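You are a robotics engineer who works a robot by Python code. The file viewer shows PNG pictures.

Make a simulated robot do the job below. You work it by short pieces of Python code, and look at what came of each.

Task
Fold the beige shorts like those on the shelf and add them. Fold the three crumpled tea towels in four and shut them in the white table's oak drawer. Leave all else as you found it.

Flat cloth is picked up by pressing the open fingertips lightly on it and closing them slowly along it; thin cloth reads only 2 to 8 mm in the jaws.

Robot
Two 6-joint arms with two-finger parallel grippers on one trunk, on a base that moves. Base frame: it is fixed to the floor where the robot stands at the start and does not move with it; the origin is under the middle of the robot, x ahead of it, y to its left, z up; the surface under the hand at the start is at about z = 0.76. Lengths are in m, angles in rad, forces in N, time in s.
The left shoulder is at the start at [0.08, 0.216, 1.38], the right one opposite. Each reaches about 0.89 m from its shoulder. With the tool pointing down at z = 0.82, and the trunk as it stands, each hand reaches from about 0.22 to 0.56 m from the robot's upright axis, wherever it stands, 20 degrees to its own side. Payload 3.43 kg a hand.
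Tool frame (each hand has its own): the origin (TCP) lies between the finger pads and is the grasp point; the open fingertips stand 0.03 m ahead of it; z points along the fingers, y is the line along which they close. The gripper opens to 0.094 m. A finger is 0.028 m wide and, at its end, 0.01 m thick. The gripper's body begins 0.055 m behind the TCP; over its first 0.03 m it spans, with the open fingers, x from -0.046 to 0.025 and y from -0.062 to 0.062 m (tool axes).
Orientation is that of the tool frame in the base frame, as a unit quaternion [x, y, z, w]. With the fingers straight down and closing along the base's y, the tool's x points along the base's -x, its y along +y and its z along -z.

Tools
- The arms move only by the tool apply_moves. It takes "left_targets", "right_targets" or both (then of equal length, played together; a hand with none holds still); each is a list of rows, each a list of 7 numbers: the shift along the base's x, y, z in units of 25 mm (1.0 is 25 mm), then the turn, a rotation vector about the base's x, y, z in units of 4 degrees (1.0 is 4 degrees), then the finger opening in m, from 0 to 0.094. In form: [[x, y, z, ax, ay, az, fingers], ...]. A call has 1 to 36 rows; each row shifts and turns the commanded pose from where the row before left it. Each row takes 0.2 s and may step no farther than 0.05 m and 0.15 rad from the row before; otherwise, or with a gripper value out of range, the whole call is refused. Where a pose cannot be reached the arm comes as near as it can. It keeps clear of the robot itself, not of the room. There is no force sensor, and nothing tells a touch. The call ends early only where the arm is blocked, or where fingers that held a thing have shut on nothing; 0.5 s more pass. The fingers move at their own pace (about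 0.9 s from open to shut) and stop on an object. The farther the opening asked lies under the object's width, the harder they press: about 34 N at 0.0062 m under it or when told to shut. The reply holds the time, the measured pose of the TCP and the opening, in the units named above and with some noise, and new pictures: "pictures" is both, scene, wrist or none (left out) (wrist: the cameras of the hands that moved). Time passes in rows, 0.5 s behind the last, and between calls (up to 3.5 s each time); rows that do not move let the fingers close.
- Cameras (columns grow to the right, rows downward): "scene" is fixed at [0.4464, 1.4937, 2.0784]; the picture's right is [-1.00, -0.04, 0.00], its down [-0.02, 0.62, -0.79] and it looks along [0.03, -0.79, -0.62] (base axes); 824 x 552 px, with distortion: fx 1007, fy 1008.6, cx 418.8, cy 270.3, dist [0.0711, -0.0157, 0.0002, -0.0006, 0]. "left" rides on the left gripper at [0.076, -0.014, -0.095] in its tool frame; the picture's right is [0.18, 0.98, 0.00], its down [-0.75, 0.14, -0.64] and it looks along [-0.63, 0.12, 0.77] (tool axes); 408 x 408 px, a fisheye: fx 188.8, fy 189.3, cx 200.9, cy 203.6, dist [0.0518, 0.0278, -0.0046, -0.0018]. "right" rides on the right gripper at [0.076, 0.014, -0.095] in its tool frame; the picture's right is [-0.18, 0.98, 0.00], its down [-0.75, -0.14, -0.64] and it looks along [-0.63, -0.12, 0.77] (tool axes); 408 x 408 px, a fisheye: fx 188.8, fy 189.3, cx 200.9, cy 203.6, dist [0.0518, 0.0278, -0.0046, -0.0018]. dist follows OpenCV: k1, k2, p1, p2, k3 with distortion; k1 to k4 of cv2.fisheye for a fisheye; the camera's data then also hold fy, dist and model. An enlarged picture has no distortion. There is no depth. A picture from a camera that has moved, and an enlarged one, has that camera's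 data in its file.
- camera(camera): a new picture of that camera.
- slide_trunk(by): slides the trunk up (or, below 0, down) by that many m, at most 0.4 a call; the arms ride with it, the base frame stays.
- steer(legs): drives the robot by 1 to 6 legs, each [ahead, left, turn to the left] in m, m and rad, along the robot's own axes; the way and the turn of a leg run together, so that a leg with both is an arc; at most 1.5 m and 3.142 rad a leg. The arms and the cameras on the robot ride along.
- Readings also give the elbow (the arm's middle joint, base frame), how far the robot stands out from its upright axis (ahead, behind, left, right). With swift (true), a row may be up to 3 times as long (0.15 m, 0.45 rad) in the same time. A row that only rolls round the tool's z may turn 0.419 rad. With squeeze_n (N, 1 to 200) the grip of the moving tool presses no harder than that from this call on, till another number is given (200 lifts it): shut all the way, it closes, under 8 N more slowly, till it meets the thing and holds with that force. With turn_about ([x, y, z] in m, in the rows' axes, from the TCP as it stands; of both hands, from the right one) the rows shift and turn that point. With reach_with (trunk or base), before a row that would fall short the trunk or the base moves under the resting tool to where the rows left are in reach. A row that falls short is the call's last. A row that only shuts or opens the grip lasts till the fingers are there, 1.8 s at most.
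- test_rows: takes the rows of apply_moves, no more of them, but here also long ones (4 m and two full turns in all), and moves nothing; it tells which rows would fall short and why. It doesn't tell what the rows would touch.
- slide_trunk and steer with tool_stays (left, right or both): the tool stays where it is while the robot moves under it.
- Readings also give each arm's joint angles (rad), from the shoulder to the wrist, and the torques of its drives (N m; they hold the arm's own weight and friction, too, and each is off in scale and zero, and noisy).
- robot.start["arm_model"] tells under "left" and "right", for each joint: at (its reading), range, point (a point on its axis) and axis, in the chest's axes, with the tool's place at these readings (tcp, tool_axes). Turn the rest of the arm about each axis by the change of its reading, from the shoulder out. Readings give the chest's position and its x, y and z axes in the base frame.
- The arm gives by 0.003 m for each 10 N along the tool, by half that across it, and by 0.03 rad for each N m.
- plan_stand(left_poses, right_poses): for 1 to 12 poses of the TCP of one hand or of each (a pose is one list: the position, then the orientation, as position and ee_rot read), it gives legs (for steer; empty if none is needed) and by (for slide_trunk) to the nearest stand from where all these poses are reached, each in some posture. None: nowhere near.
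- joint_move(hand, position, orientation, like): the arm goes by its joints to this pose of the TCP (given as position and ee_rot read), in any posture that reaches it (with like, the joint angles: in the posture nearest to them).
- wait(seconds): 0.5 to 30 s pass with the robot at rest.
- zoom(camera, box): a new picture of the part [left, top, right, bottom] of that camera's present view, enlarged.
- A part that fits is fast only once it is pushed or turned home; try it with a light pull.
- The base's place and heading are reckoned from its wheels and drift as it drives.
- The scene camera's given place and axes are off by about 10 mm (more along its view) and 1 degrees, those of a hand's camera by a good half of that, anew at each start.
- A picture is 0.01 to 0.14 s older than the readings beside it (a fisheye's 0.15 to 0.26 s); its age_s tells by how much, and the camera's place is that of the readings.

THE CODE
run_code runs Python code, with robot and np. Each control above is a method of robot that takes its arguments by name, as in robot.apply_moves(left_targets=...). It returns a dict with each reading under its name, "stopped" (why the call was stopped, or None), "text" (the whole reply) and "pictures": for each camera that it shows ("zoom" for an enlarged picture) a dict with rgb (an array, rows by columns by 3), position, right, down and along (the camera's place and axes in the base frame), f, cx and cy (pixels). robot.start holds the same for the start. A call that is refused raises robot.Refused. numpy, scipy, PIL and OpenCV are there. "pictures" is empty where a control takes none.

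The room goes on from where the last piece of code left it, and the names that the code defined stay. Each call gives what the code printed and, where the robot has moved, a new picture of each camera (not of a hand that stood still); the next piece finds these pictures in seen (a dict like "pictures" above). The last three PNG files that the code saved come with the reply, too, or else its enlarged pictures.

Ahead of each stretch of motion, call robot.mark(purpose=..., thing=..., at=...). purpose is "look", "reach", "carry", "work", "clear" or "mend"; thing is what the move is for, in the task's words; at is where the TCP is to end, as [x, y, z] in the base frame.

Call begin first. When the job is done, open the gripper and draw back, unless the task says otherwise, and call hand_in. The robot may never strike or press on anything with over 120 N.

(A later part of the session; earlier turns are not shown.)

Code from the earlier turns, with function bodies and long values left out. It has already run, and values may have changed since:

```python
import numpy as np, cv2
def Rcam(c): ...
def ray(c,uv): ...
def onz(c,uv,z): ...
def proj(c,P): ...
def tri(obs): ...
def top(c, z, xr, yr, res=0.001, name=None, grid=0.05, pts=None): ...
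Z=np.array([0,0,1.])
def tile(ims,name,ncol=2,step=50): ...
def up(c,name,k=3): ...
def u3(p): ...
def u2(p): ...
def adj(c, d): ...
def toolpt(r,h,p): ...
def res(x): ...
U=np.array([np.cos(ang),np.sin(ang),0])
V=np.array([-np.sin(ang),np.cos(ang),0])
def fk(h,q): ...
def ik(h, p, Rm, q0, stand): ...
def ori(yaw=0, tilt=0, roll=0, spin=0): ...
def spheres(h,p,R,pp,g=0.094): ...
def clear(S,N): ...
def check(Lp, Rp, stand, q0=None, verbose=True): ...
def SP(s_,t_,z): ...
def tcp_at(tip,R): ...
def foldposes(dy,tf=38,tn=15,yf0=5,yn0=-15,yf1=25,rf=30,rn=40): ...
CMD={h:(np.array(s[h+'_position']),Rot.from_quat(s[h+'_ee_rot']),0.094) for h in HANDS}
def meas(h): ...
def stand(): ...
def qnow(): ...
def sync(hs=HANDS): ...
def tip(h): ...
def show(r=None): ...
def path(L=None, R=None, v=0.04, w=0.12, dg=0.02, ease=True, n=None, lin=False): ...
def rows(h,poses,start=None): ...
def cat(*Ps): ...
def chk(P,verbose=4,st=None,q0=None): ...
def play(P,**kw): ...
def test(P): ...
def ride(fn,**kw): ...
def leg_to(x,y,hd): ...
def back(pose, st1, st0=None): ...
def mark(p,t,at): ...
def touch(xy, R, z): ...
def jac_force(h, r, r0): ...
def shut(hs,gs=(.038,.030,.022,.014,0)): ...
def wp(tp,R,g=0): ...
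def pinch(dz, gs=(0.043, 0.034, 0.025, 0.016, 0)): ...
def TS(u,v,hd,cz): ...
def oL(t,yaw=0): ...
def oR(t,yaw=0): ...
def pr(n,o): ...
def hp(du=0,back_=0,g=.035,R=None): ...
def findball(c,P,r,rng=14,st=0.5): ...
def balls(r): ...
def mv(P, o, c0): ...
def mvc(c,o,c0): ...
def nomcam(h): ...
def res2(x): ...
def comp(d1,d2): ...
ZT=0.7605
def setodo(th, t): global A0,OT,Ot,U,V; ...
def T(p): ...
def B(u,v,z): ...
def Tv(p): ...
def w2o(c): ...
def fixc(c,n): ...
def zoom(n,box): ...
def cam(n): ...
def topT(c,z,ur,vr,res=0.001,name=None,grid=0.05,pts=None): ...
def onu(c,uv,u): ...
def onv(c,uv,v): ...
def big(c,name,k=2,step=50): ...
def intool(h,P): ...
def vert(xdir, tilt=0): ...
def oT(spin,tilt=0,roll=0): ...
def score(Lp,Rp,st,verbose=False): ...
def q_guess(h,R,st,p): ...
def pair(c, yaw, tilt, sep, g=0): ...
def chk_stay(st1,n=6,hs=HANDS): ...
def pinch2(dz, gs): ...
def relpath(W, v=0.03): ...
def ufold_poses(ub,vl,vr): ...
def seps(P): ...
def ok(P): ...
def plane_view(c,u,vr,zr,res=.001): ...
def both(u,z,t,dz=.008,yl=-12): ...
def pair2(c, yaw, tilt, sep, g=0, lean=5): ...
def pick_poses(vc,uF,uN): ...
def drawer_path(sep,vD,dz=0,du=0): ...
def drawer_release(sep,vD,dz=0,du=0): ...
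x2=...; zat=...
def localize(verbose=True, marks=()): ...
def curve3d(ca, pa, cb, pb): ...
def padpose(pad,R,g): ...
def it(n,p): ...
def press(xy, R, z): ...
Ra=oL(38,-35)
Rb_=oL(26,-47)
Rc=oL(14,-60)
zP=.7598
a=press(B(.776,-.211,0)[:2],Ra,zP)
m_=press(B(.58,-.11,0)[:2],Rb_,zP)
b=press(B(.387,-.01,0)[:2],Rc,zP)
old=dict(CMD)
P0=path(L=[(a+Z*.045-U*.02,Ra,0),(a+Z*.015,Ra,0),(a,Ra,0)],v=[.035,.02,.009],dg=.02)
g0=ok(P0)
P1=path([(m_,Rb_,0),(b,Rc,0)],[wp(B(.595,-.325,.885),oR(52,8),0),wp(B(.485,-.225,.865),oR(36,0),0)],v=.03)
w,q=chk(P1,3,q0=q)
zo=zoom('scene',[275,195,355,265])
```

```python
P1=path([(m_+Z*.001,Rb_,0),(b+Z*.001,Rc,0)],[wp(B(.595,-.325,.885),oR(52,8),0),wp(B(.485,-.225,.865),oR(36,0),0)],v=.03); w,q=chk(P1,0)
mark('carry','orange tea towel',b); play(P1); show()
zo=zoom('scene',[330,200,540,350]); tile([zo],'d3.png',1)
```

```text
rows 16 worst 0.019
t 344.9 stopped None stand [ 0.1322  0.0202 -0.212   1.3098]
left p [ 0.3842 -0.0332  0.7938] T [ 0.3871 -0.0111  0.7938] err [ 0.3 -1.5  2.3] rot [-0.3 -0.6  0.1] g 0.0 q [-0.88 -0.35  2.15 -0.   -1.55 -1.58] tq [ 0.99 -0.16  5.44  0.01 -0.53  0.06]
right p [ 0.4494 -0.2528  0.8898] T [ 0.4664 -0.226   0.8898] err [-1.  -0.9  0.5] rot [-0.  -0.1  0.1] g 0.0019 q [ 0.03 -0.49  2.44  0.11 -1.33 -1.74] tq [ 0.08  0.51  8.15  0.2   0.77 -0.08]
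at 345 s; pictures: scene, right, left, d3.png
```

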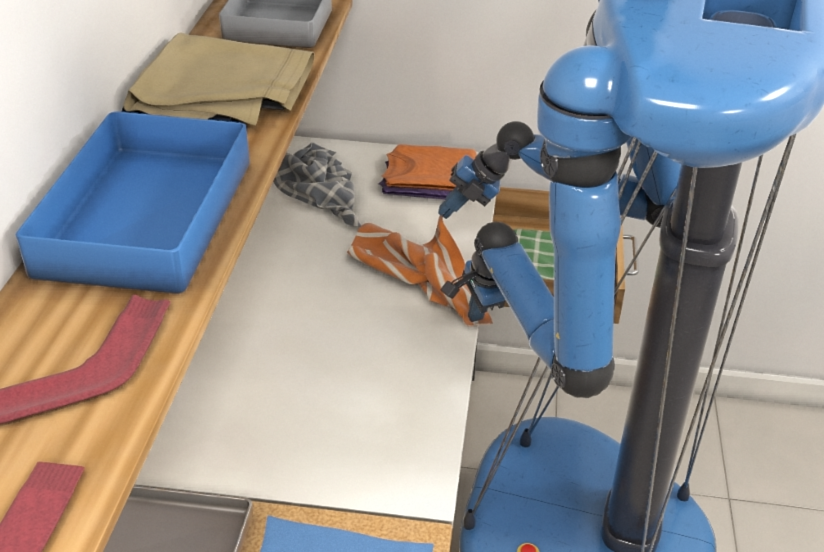

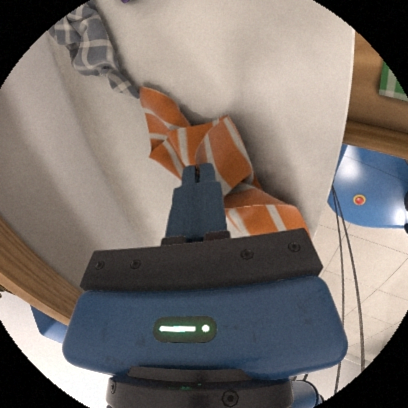

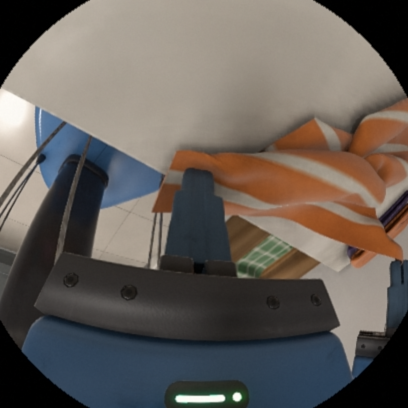

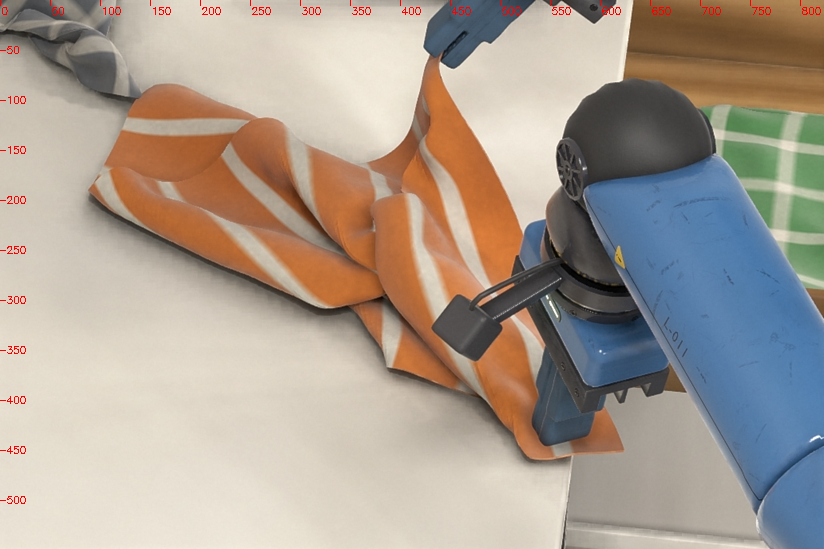

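```python
stS=TS(-.195,.185,-10,stand()[3])
p,R,g=CMD['left']
P=path(L=[(p+Z*.02,R,0),(p+Z*.04-U*.008+V*.005,oL(16,-52),0.02)],v=.018,ease=False); w,q=chk(P,0)
a=np.array(stand())
for f in (.25,.5,.75,1):
    w2,q=check([P['left'][-1]],[CMD['right']],tuple(a+(np.array(stS)-a)*f),q,True); w=min(w,w2)
if w>.005:
    mark('reach','orange tea towel',B(.352,.0,.78)); play(P)
    ride(robot.steer,legs=[leg_to(*stS[:3])],tool_stays='both'); localize(); show()
    zo=zoom('scene',[330,200,540,350]); tile([zo],'d3.png',1)
```

```text
rows 3 worst 0.019
 0 l e0.000 q[-0.74 -0.15  2.1   0.   -1.67 -1.58] dq0.22 m0.34 (0.086, 'table', 'finger') | r e0.000 q[ 0.1  -0.22  2.25  0.15 -1.42 -1.8 ] dq0.28 m0.32 (0.137, 'table', 'body') | arms 0.136 body/body
 0 l e0.000 q[-0.63  0.07  1.86  0.03 -1.65 -1.68] dq0.24 m0.35 (0.086, 'table', 'finger') | r e0.000 q[ 0.14  0.03  1.99  0.18 -1.42 -1.85] dq0.25 m0.57 (0.137, 'table', 'body') | arms 0.136 body/body
 0 l e0.000 q[-0.56  0.3   1.55  0.05 -1.58 -1.74] dq0.31 m0.43 (0.086, 'table', 'finger') | r e0.000 q[ 0.17  0.27  1.68  0.2  -1.36 -1.89] dq0.31 m0.65 (0.137, 'table', 'body') | arms 0.136 body/body
 0 l e0.000 q[-0.51  0.56  1.14  0.06 -1.43 -1.8 ] dq0.42 m0.58 (0.086, 'table', 'finger') | r e0.000 q[ 0.18  0.53  1.27  0.22 -1.22 -1.94] dq0.41 m0.79 (0.137, 'table', 'body') | arms 0.136 body/body
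localize 4 [ 0.0019  0.001  -0.0042] [-0.2  0.1 -0.  -0.5  1.   0.3 -0.3 -0. ] total -1.37
t 354.3 stopped None stand [-0.1744  0.2018 -0.239   1.3097]
left p [ 0.3855 -0.0267  0.8316] T [ 0.389  -0.0058  0.8316] err [0. 0. 0.] rot [0. 0. 0.] g 0.0199 q [-0.51  0.57  1.13  0.06 -1.43 -1.79] tq [ 0.53 14.13  8.96 -0.06  0.32  0.1 ]
right p [ 0.4601 -0.2526  0.8895] T [ 0.4772 -0.2268  0.8895] err [0. 0. 0.] rot [0. 0. 0.] g 0.0019 q [ 0.18  0.54  1.27  0.22 -1.22 -1.94] tq [ 0.19 18.04  8.02  0.39  0.66 -0.1 ]
at 354 s; pictures: scene, right, left, d3.png
```

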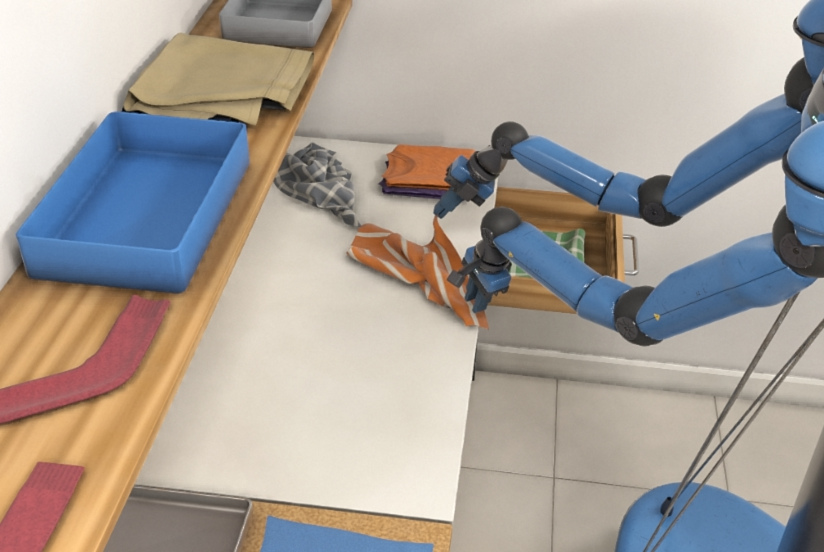

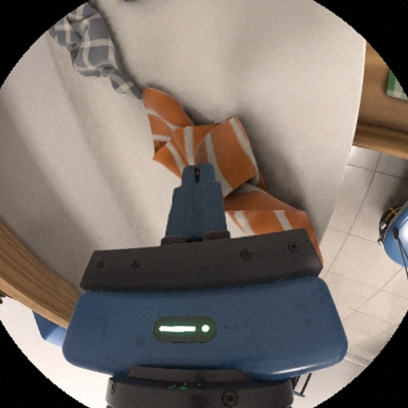

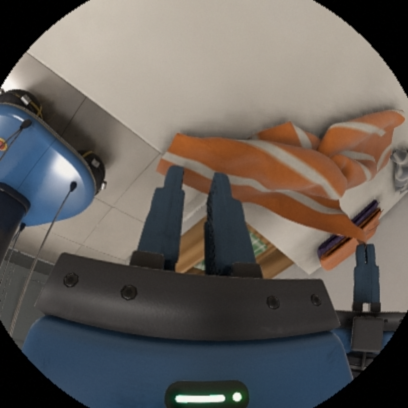

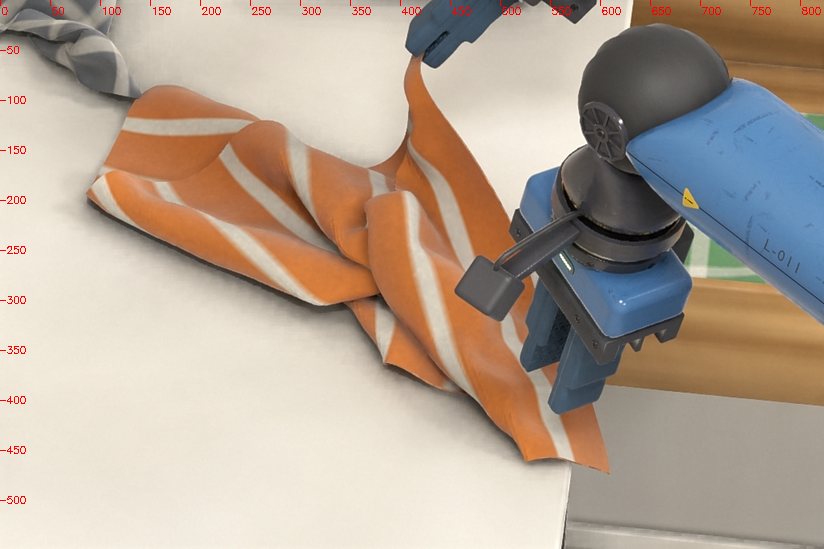

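```python
sync(); RE=oL(58,-18)
P=path(L=[wp(B(.345,.005,.80),oL(38,-32),.035),wp(B(.318,.008,.772),RE,.044)],v=.03,w=.13); w,q=chk(P,0)
if w>.005 and ok(P):
    play(P); show()
    zl=zoom('left',[130,110,280,240]); zo=zoom('scene',[450,290,520,345]); tile([x2(zl),zo],'d2.png',2)
```

```text
rows 9 worst 0.085
t 356.5 stopped None stand [-0.1744  0.2018 -0.239   1.3097]
left p [0.2916 0.0011 0.7873] T [0.2936 0.0162 0.7873] err [-0.2  0.4 -0.6] rot [ 0.1 -0.2  0.1] g 0.0441 q [-0.84  0.06  1.46 -0.85 -0.84 -0.5 ] tq [ 0.39  8.17  9.2  -0.67  0.44  0.08]
right p [ 0.4601 -0.2522  0.8897] T [ 0.4772 -0.2264  0.8897] err [0.  0.4 0.2] rot [-0.2 -0.   0. ] g 0.0019 q [ 0.18  0.54  1.27  0.22 -1.22 -1.94] tq [ 0.22 18.09  7.87  0.29  0.66 -0.09]
at 356 s; pictures: scene, left, d2.png
```

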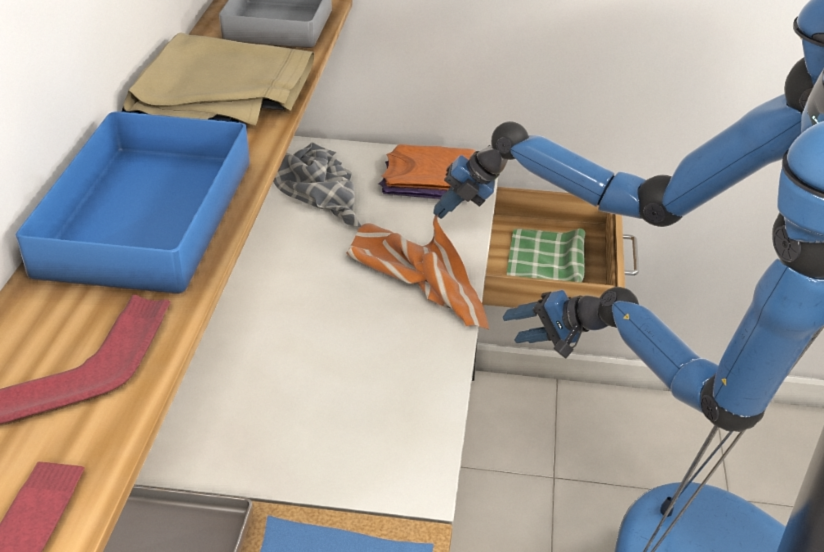

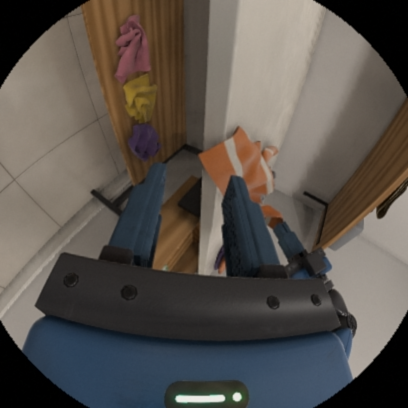

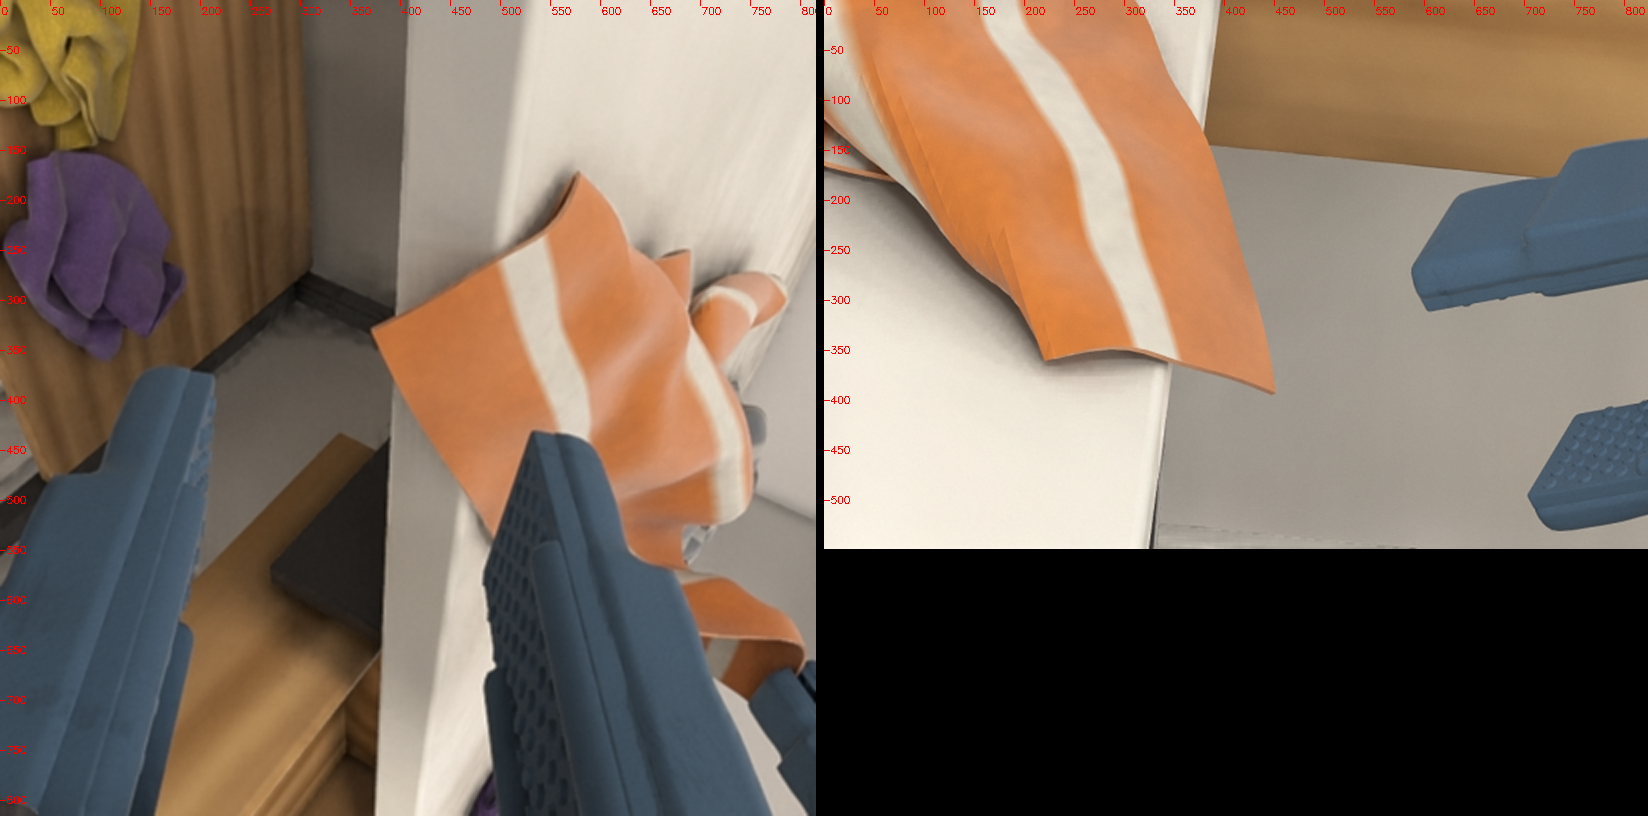

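```python
pr('O3',[(zl,[[372/2,329/2]]),(zo,[[450,393]])])
pr('stripe',[(zl,[[498/2,264/2]]),(zo,[[355,360]])])
curve3d(zo,[[435,330],[420,270],[400,195]],zl,np.array([[372,329],[400,395],[440,465],[490,535]])/2)
print(T(onz(zl,[[505/2,100/2],[445/2,650/2]],ZT-.001)))
```

```text
O3 [ 0.361  -0.0045  0.7462] [0.001 0.001]
stripe [0.38   0.0064 0.7624] [0.0005 0.0005]
[435, 330] [ 0.3653 -0.0209  0.7495] 0.0 [199. 195.]
[420, 270] [ 0.3697 -0.0346  0.7534] 0.0 [210. 215.]
[400, 195] [ 0.3754 -0.0514  0.7584] 0.0 [223. 237.]
[[ 0.3792  0.0379  0.7595]
 [ 0.3872 -0.1487  0.7595]]
at 356 s; pictures: none, as the robot has not moved
```

```python
RE=oL(68,-12)
P=path(L=[wp(B(.345,-.005,.757),RE,.038),wp(B(.376,-.0135,.757),RE,.038)],v=.016,ease=False)
P=cat(P,{'left':[wp(B(.3765,-.0135,.7625),RE,.016),wp(B(.377,-.0135,.767),RE,0),wp(B(.377,-.0135,.767),RE,0)]}); w,q=chk(P,2)
if w>.005 and ok(P):
    mark('reach','orange tea towel',P['left'][-1][0]); play(P); show()
    zl=zoom('left',[130,110,280,240]); zo=zoom('scene',[450,290,520,345]); tile([x2(zl),zo],'d2.png',2)
```

```text
0 l e0.000 q[-0.86  0.1   1.34 -1.01 -0.8  -0.31] dq0.19 m1.01 (0.096, 'table', 'finger') | r e0.000 q[ 0.18  0.54  1.27  0.22 -1.22 -1.94] dq0.00 m0.79 (0.137, 'table', 'body') | arms 0.137 fore/upper
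 2 l e0.000 q[-0.86  0.19  1.12 -1.28 -0.8  -0.01] dq0.11 m1.00 (0.076, 'table', 'finger') | r e0.000 q[ 0.18  0.54  1.27  0.22 -1.22 -1.94] dq0.00 m0.79 (0.137, 'table', 'body') | arms 0.145 fore/upper
 4 l e0.000 q[-0.82  0.26  1.03 -1.31 -0.75  0.01] dq0.05 m1.00 (0.056, 'table', 'finger') | r e0.000 q[ 0.18  0.54  1.27  0.22 -1.22 -1.94] dq0.00 m0.79 (0.137, 'table', 'body') | arms 0.151 fore/upper
 6 l e0.000 q[-0.82  0.24  1.08 -1.27 -0.76 -0.05] dq0.02 m1.05 (0.054, 'table', 'finger') | r e0.000 q[ 0.18  0.54  1.27  0.22 -1.22 -1.94] dq0.00 m0.79 (0.137, 'table', 'body') | arms 0.144 fore/upper
 7 l e0.000 q[-0.82  0.24  1.08 -1.27 -0.76 -0.05] dq0.00 m1.05 (0.054, 'table', 'finger') | r e0.000 q[ 0.18  0.54  1.27  0.22 -1.22 -1.94] dq0.00 m0.79 (0.137, 'table', 'body') | arms 0.144 fore/upper
rows 8 worst 0.054
t 358.2 stopped None stand [-0.1744  0.2018 -0.239   1.3097]
left p [ 0.346  -0.0254  0.7783] T [ 0.3495 -0.0069  0.7783] err [-0.2  0.8  0.1] rot [-0.1  0.1  0. ] g 0.0021 q [-0.82  0.25  1.08 -1.26 -0.76 -0.05] tq [ 0.86  9.76  8.65 -0.65 -0.05  0.04]
right p [ 0.4599 -0.252   0.8899] T [ 0.477  -0.2262  0.8899] err [-0.2  0.6  0.4] rot [-0.2 -0.   0. ] g 0.0019 q [ 0.18  0.54  1.27  0.22 -1.22 -1.94] tq [ 0.51 18.13  8.08  0.26  0.66 -0.05]
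at 358 s; pictures: scene, left, d2.png
```

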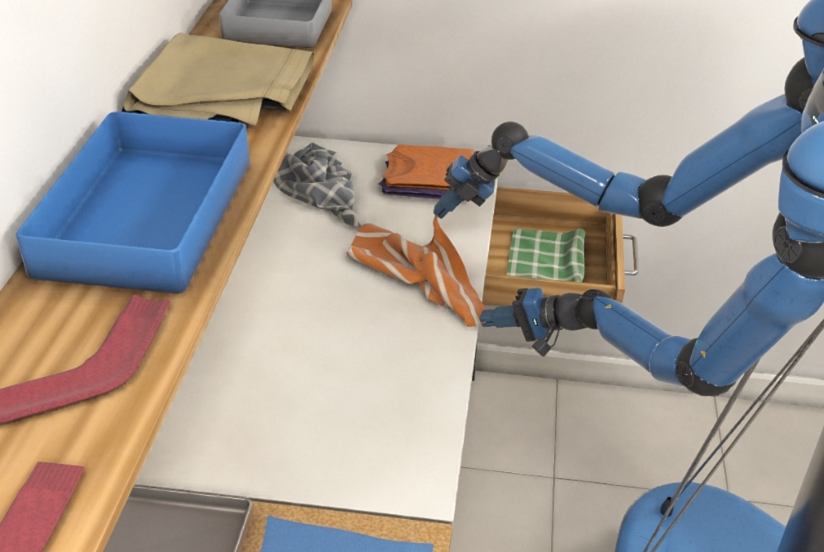

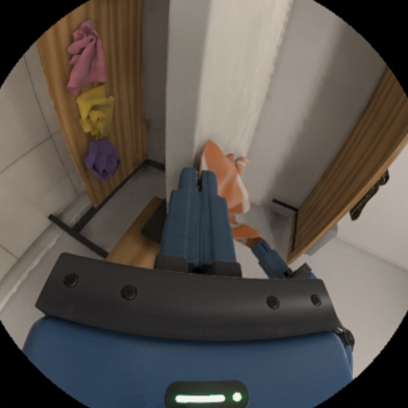

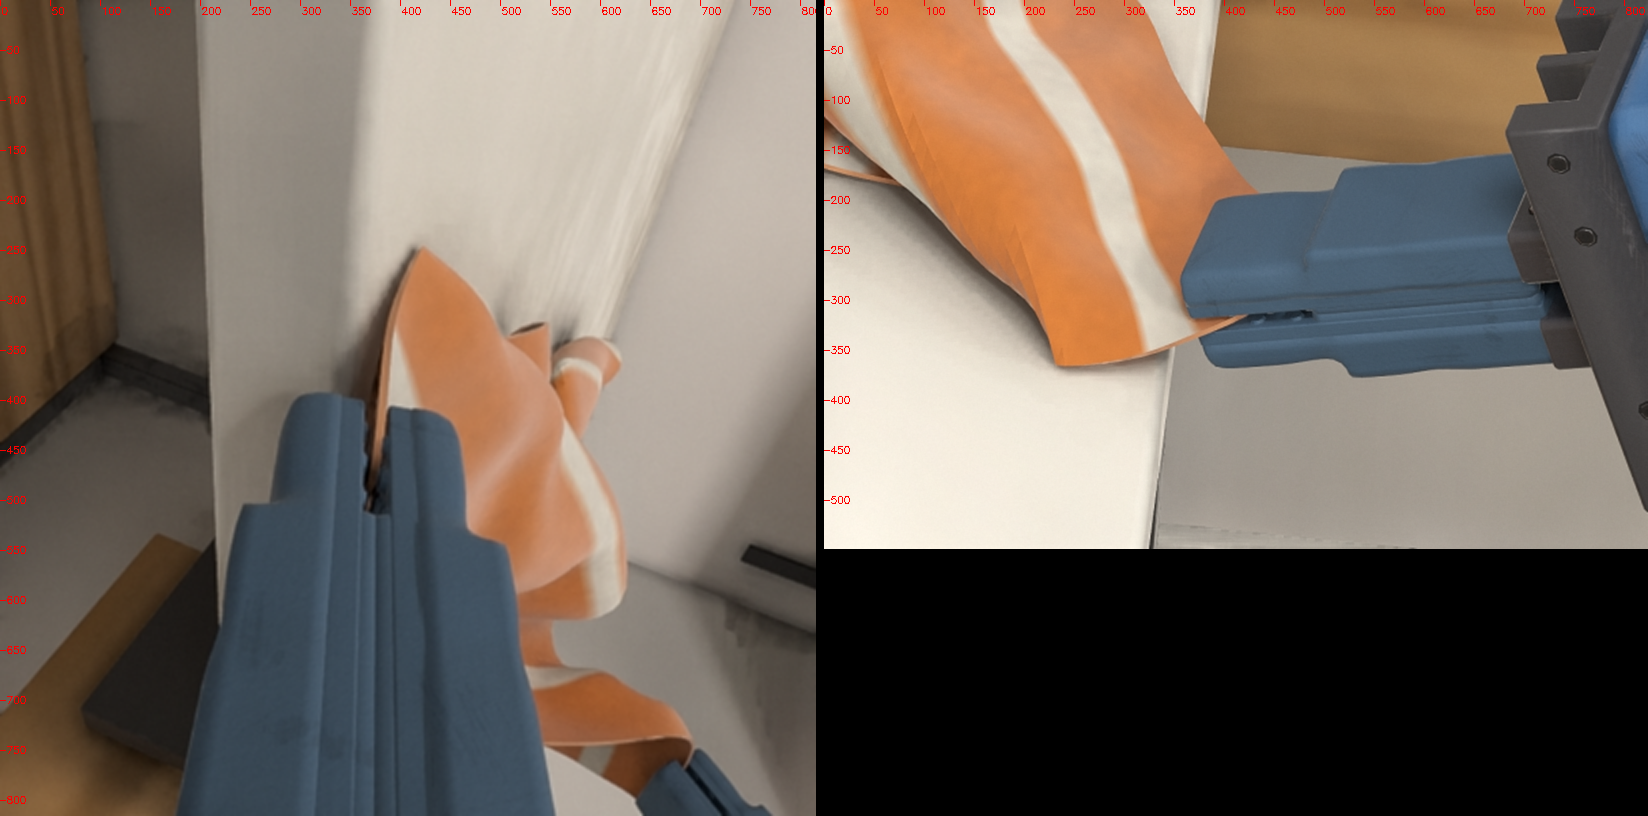

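```python
Lw=[wp(B(.383,.0,.83),oL(64,-12)),wp(B(.385,.08,1.02),oL(60,-10)),wp(B(.352,.16,1.235),oL(66,-4))]
Rw=[wp(B(.478,-.222,.905),oR(40,1)),wp(B(.42,-.172,1.04),oR(53,3)),wp(B(.352,-.102,1.235),oR(66,4))]
P=path(Lw,Rw,v=[.025,.035,.035]); w,q=chk(P,3); print(seps(P))
if w>.002 and ok(P):
    mark('work','orange tea towel',P['left'][-1][0]); play(P); show()
    cl=cam('left'); cr=cam('right'); tile([plane_view(c,.355,(-.2,.25),(.68,1.3),.0009) for c in (cl,cr)],'b4.png',2,0)
```

```text
0 l e0.000 q[-0.81  0.23  1.13 -1.21 -0.77 -0.12] dq0.07 m1.06 (0.057, 'table', 'finger') | r e0.000 q[ 0.19  0.53  1.3   0.23 -1.23 -1.94] dq0.03 m0.78 (0.142, 'table', 'body') | arms 0.138 fore/upper
 3 l e0.000 q[-0.77  0.17  1.48 -0.88 -0.9  -0.54] dq0.13 m1.09 (0.114, 'table', 'finger') | r e0.000 q[ 0.2   0.45  1.52  0.27 -1.31 -1.95] dq0.08 m0.70 (0.178, 'table', 'body') | arms 0.120 fore/upper
 6 l e0.000 q[-0.71  0.14  1.84 -0.68 -1.12 -0.86] dq0.12 m0.73 (0.189, 'table', 'body') | r e0.000 q[ 0.2   0.37  1.8   0.31 -1.4  -1.91] dq0.10 m0.61 (0.219, 'dr_front', 'upper') | arms 0.147 fore/fore
 9 l e0.000 q[-0.64  0.2   2.12 -0.56 -1.4  -1.1 ] dq0.09 m0.45 (0.281, 'table', 'body') | r e0.000 q[ 0.18  0.34  2.07  0.33 -1.51 -1.85] dq0.08 m0.50 (0.218, 'dr_front', 'upper') | arms 0.178 body/body
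12 l e0.000 q[-0.62  0.32  2.32 -0.59 -1.63 -1.26] dq0.08 m0.25 (0.352, 'table', 'upper') | r e0.000 q[ 0.15  0.38  2.29  0.34 -1.66 -1.75] dq0.07 m0.27 (0.221, 'dr_front', 'upper') | arms 0.177 body/body
15 l e0.000 q[-0.62  0.51  2.46 -0.68 -1.87 -1.46] dq0.07 m0.10 (0.338, 'table', 'upper') | r e0.000 q[ 0.1   0.52  2.46  0.33 -1.85 -1.63] dq0.06 m0.10 (0.237, 'dr_front', 'upper') | arms 0.174 body/body
16 l e0.000 q[-0.62  0.55  2.48 -0.7  -1.9  -1.49] dq0.03 m0.09 (0.338, 'table', 'upper') | r e0.000 q[ 0.1   0.55  2.48  0.33 -1.88 -1.61] dq0.03 m0.08 (0.243, 'dr_front', 'upper') | arms 0.173 body/body
rows 17 worst 0.012
[0.261, 0.257, 0.254, 0.252, 0.251, 0.25, 0.251, 0.252, 0.254, 0.256, 0.258, 0.259, 0.261, 0.262, 0.262, 0.262, 0.262]
t 362.3 stopped None stand [-0.1744  0.2018 -0.239   1.3097]
left p [0.3317 0.1444 1.247 ] T [0.325  0.1617 1.247 ] err [ 0.3 -0.2 -0.2] rot [0.1 0.1 0.2] g 0.0021 q [-0.63  0.55  2.47 -0.71 -1.9  -1.49] tq [ 0.6  10.02  2.85 -0.15  1.45  0.11]
right p [ 0.3156 -0.1199  1.2475] T [ 0.3249 -0.1031  1.2475] err [0.3 0.8 0.3] rot [ 0.   0.2 -0.2] g 0.0019 q [ 0.09  0.55  2.48  0.32 -1.89 -1.61] tq [-0.03 13.73  3.75  0.08  1.27 -0.12]
at 363 s; pictures: scene, right, left, b4.png
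```

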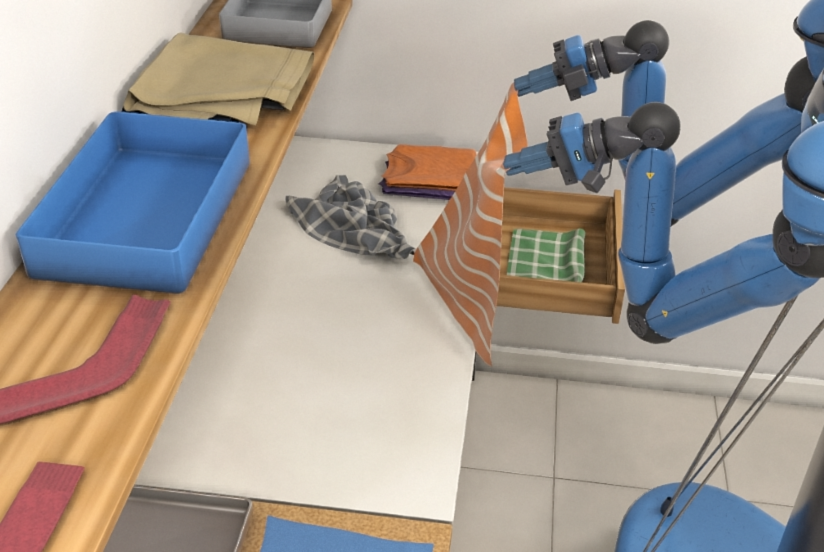

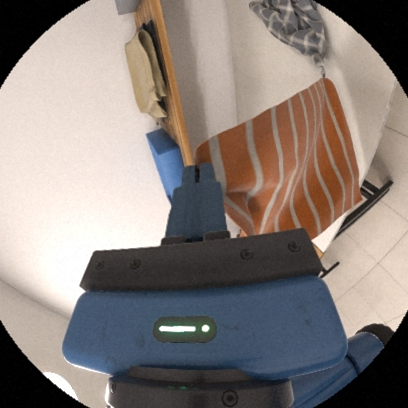

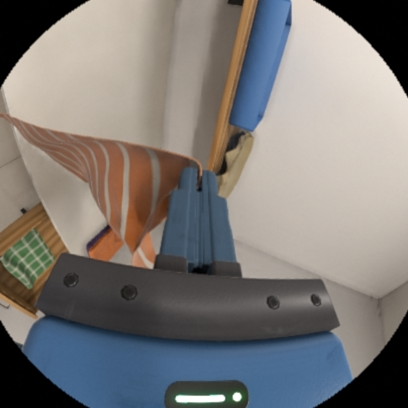

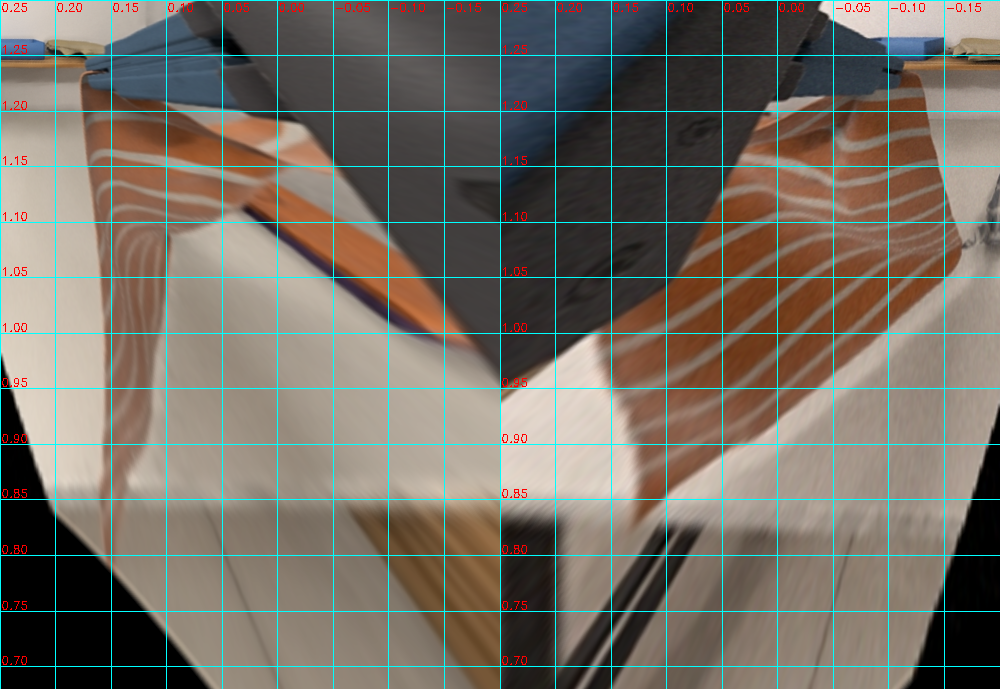

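```python
import inspect
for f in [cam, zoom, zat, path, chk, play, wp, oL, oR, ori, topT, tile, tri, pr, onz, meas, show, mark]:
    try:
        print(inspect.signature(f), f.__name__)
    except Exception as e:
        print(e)
s=robot.camera(camera='scene')['pictures']['scene']
from PIL import Image
Image.fromarray(s['rgb']).save('c2_scene0.png')
z=robot.zoom(camera='scene',box=[270,140,530,314])['pictures']['zoom']
Image.fromarray(z['rgb']).save('c2_z0.png')
z=robot.zoom(camera='scene',box=[370,215,480,289])['pictures']['zoom']
Image.fromarray(z['rgb']).save('c2_z1.png')
```

```text
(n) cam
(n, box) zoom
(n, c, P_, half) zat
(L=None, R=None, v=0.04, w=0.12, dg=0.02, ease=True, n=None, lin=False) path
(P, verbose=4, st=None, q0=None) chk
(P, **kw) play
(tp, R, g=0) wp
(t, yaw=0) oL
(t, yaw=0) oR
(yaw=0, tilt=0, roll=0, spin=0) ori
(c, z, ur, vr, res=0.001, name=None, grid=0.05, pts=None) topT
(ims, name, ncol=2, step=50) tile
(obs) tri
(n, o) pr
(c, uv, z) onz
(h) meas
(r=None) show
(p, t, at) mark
at 364 s; pictures: c2_scene0.png, c2_z0.png, c2_z1.png
```

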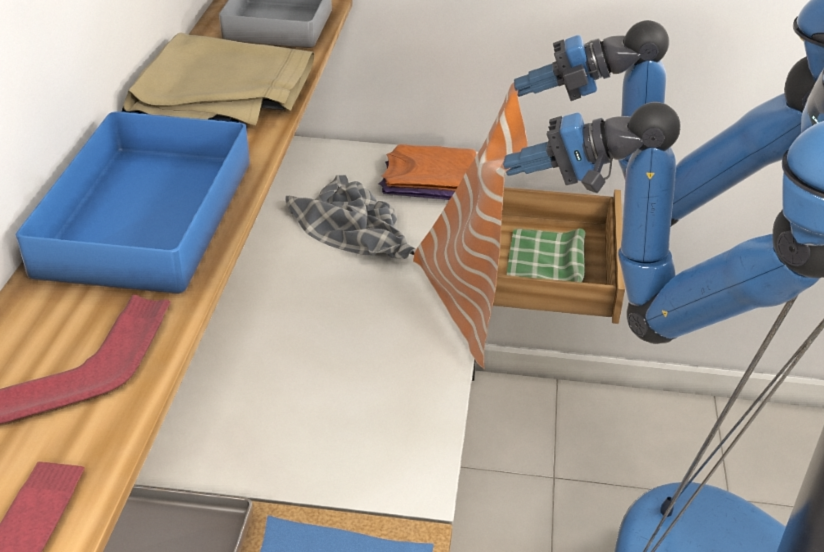

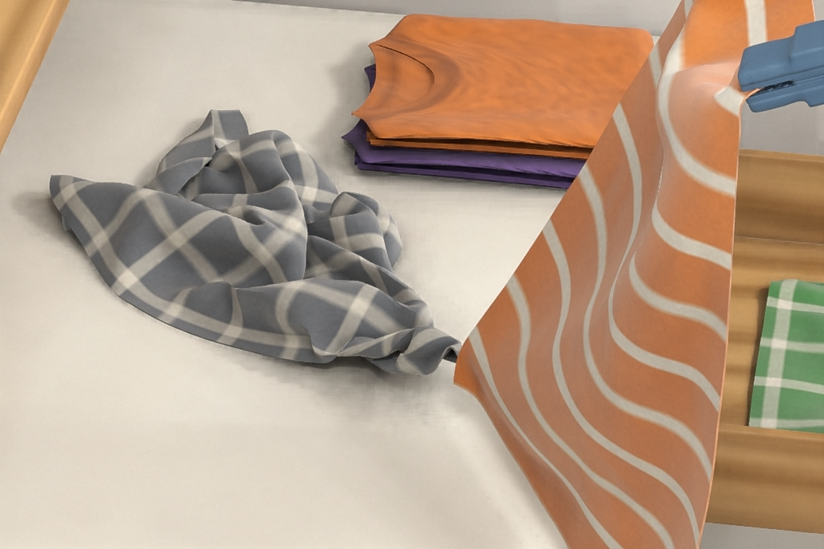

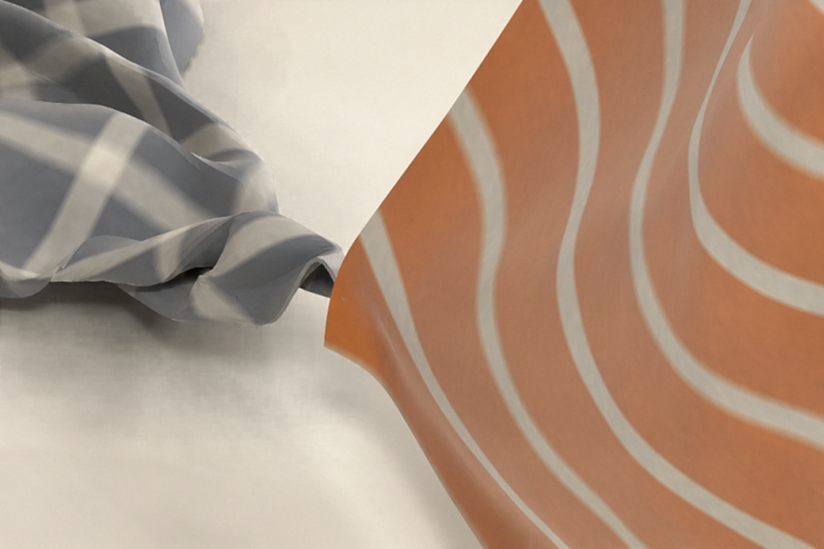

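```python
r=robot.camera(camera='right')['pictures']['right']
l=robot.camera(camera='left')['pictures']['left']
Image.fromarray(np.hstack([l['rgb'],r['rgb']])).resize((1632,816),Image.LANCZOS).save('c2_lr0.png')
zr=robot.zoom(camera='right',box=[285,40,365,120])['pictures']['zoom']
Image.fromarray(zr['rgb']).save('c2_zr0.png')
print(zr['rgb'].shape)
show()
```

```text
(408, 408, 3)
t 362.3 stopped None stand [-0.1744  0.2018 -0.239   1.3097]
left p [0.3317 0.1444 1.247 ] T [0.325  0.1617 1.247 ] err [ 0.3 -0.2 -0.2] rot [0.1 0.1 0.2] g 0.0021 q [-0.63  0.55  2.47 -0.71 -1.9  -1.49] tq [ 0.6  10.02  2.85 -0.15  1.45  0.11]
right p [ 0.3156 -0.1199  1.2475] T [ 0.3249 -0.1031  1.2475] err [0.3 0.8 0.3] rot [ 0.   0.2 -0.2] g 0.0019 q [ 0.09  0.55  2.48  0.32 -1.89 -1.61] tq [-0.03 13.73  3.75  0.08  1.27 -0.12]
at 364 s; pictures: c2_lr0.png, c2_zr0.png
```

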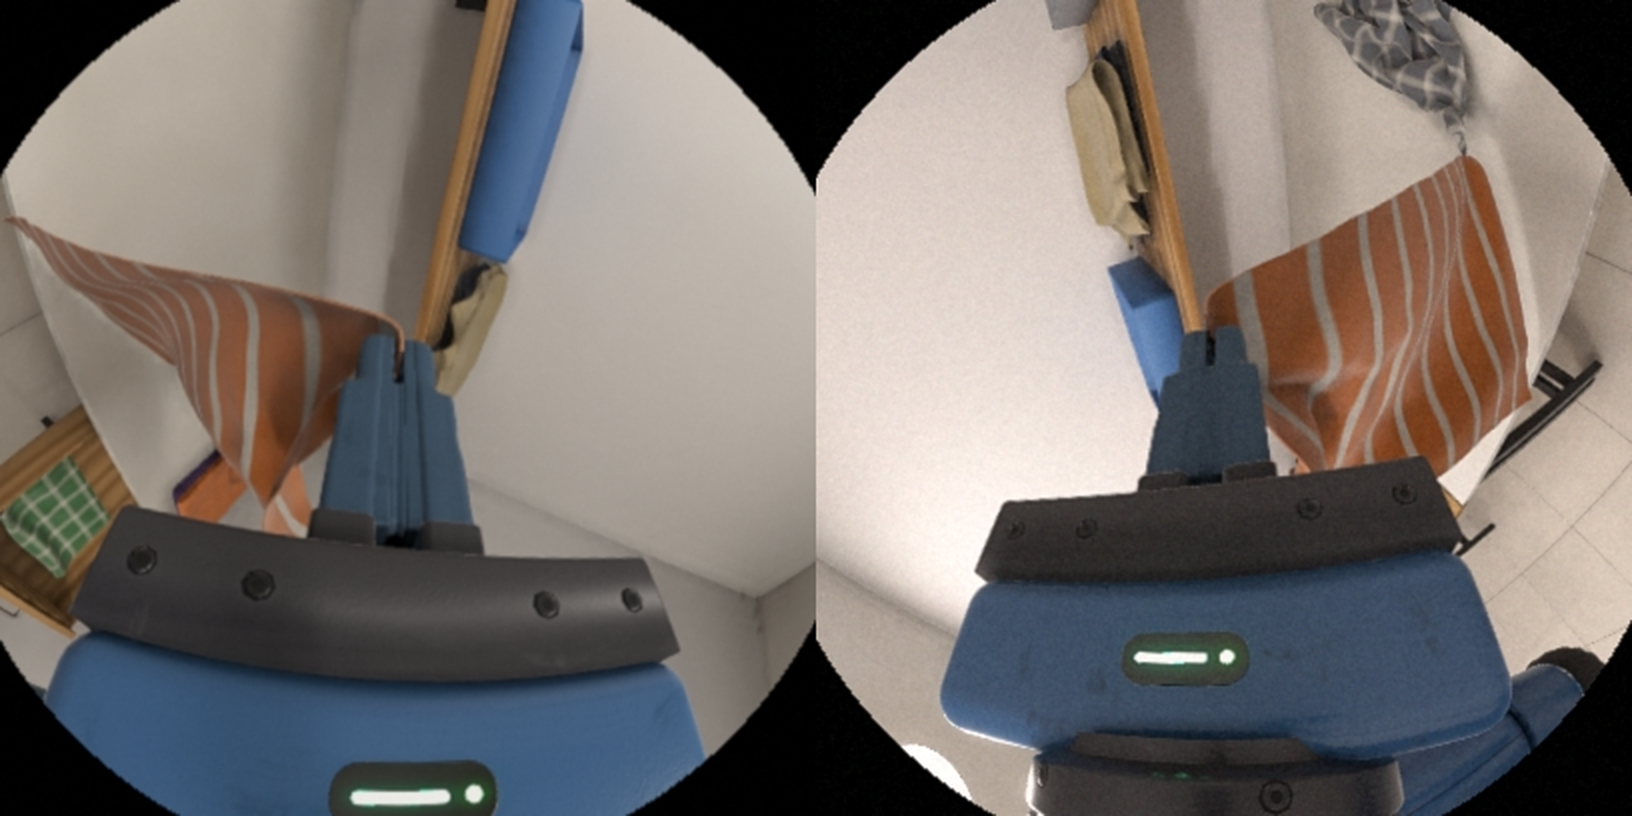

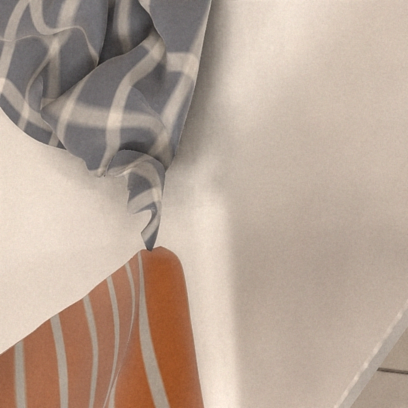

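```python
zr=robot.zoom(camera='right',box=[305,55,345,95])['pictures']['zoom']
zs=robot.zoom(camera='scene',box=[395,238,440,268])['pictures']['zoom']
Image.fromarray(zr['rgb']).resize((816,816),Image.LANCZOS).save('c2_zr1.png')
Image.fromarray(zs['rgb']).save('c2_zs1.png')
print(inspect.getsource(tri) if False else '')
p=tri([(s,(413.5,251)),(r,(324,77.5))]); print(p)
try: print(T(p[0]) if isinstance(p,tuple) else T(p))
except Exception as e: print(e)
```

```text
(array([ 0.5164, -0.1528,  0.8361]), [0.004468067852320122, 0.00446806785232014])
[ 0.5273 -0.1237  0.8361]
at 364 s; pictures: c2_zr1.png, c2_zs1.png
```

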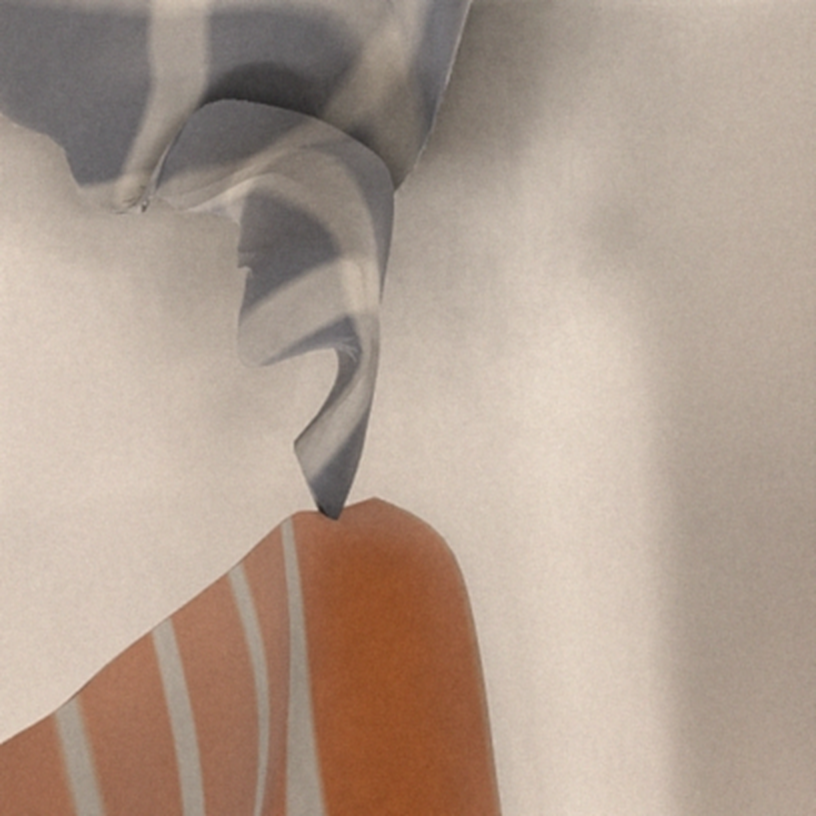

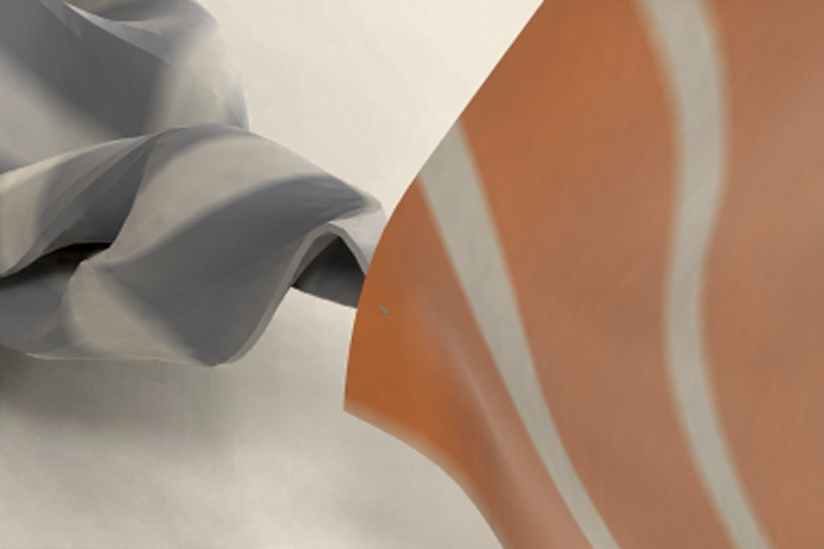

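```python
vl,vr=0.16,-0.102
def bo(u,dv,z,t,sp=0.0):
    return wp(B(u,vl+dv+sp/2,z),oL(t,-4),0), wp(B(u,vr+dv-sp/2,z),oR(t,4),0)
a=bo(.372,-.03,1.15,62)
P1=path([a[0]],[a[1]],v=.035)
print(type(P1), {k:(len(v_),v_[0]) for k,v_ in P1.items()} if isinstance(P1,dict) else P1[:2])
print(chk(P1))
for zz,dv,uu in [(1.27,.11,.352),(1.26,.12,.352),(1.25,.12,.352)]:
    b=bo(uu,dv,zz,66)
    P2=path([a[0],b[0]],[a[1],b[1]],v=.035)
    print(zz,chk(P2)[0])
import dis
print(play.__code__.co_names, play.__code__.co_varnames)
```

```text
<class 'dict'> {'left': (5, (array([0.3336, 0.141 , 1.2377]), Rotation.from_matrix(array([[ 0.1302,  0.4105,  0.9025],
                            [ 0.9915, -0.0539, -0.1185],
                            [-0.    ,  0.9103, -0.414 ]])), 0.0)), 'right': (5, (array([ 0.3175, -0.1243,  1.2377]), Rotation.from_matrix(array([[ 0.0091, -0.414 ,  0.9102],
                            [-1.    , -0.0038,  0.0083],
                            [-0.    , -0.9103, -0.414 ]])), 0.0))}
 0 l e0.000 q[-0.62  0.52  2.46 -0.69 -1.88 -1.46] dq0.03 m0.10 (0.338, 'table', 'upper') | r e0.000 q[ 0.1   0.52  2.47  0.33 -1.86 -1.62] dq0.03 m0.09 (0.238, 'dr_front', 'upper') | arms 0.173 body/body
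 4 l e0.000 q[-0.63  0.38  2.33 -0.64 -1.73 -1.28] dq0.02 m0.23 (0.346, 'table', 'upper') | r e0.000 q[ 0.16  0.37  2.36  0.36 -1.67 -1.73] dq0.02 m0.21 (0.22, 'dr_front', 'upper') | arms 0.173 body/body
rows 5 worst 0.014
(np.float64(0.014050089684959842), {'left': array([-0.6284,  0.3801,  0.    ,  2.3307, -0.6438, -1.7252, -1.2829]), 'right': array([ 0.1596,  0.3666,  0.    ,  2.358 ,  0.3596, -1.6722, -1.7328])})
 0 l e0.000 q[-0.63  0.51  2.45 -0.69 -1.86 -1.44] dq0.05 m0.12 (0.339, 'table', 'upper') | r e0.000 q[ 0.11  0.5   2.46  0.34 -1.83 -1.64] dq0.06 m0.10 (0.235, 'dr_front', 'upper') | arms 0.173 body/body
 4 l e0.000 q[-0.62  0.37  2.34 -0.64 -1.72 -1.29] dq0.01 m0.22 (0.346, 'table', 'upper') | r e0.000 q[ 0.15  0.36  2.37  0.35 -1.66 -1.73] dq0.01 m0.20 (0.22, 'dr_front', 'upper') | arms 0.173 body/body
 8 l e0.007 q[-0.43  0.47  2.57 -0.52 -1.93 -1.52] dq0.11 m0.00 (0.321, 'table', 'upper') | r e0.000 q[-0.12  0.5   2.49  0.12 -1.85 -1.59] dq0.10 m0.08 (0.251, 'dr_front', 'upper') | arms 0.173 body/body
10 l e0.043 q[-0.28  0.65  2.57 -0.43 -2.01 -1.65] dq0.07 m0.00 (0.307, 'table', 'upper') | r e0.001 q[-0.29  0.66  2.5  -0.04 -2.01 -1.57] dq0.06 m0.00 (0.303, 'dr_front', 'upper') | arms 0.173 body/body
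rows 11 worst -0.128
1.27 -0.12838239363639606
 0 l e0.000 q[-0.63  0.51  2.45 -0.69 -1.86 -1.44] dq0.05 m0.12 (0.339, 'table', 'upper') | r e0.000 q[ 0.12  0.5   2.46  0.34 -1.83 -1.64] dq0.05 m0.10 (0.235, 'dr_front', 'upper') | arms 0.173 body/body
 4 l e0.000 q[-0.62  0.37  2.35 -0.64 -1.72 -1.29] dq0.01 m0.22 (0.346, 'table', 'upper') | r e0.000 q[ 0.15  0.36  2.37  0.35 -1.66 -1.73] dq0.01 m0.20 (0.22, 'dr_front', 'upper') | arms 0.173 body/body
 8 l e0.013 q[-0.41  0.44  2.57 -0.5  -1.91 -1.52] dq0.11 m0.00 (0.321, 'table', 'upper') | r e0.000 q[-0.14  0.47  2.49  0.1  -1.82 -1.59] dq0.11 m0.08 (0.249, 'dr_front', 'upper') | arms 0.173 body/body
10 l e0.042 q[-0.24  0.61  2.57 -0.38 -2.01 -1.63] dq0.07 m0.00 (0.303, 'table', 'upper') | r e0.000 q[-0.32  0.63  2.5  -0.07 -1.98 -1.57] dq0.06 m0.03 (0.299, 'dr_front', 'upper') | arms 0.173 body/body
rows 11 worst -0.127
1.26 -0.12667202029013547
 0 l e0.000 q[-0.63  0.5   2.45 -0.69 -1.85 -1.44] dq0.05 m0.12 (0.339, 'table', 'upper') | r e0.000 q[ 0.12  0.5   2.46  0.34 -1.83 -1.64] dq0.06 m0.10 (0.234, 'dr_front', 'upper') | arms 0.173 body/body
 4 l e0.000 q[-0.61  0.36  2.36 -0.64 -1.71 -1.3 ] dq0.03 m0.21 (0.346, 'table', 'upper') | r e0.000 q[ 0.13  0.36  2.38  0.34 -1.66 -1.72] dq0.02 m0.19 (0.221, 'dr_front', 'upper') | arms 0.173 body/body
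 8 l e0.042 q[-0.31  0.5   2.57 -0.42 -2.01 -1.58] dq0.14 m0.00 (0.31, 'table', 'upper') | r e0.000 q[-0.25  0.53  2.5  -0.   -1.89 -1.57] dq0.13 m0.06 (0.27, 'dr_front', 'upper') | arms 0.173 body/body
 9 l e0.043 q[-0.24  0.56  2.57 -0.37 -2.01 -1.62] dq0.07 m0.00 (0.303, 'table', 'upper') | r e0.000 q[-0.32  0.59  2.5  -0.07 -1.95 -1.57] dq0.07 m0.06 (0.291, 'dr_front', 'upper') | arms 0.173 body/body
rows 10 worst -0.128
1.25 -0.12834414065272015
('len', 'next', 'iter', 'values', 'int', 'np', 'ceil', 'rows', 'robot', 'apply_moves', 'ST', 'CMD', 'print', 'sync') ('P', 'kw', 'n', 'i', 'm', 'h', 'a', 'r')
at 364 s; pictures: none, as the robot has not moved
```

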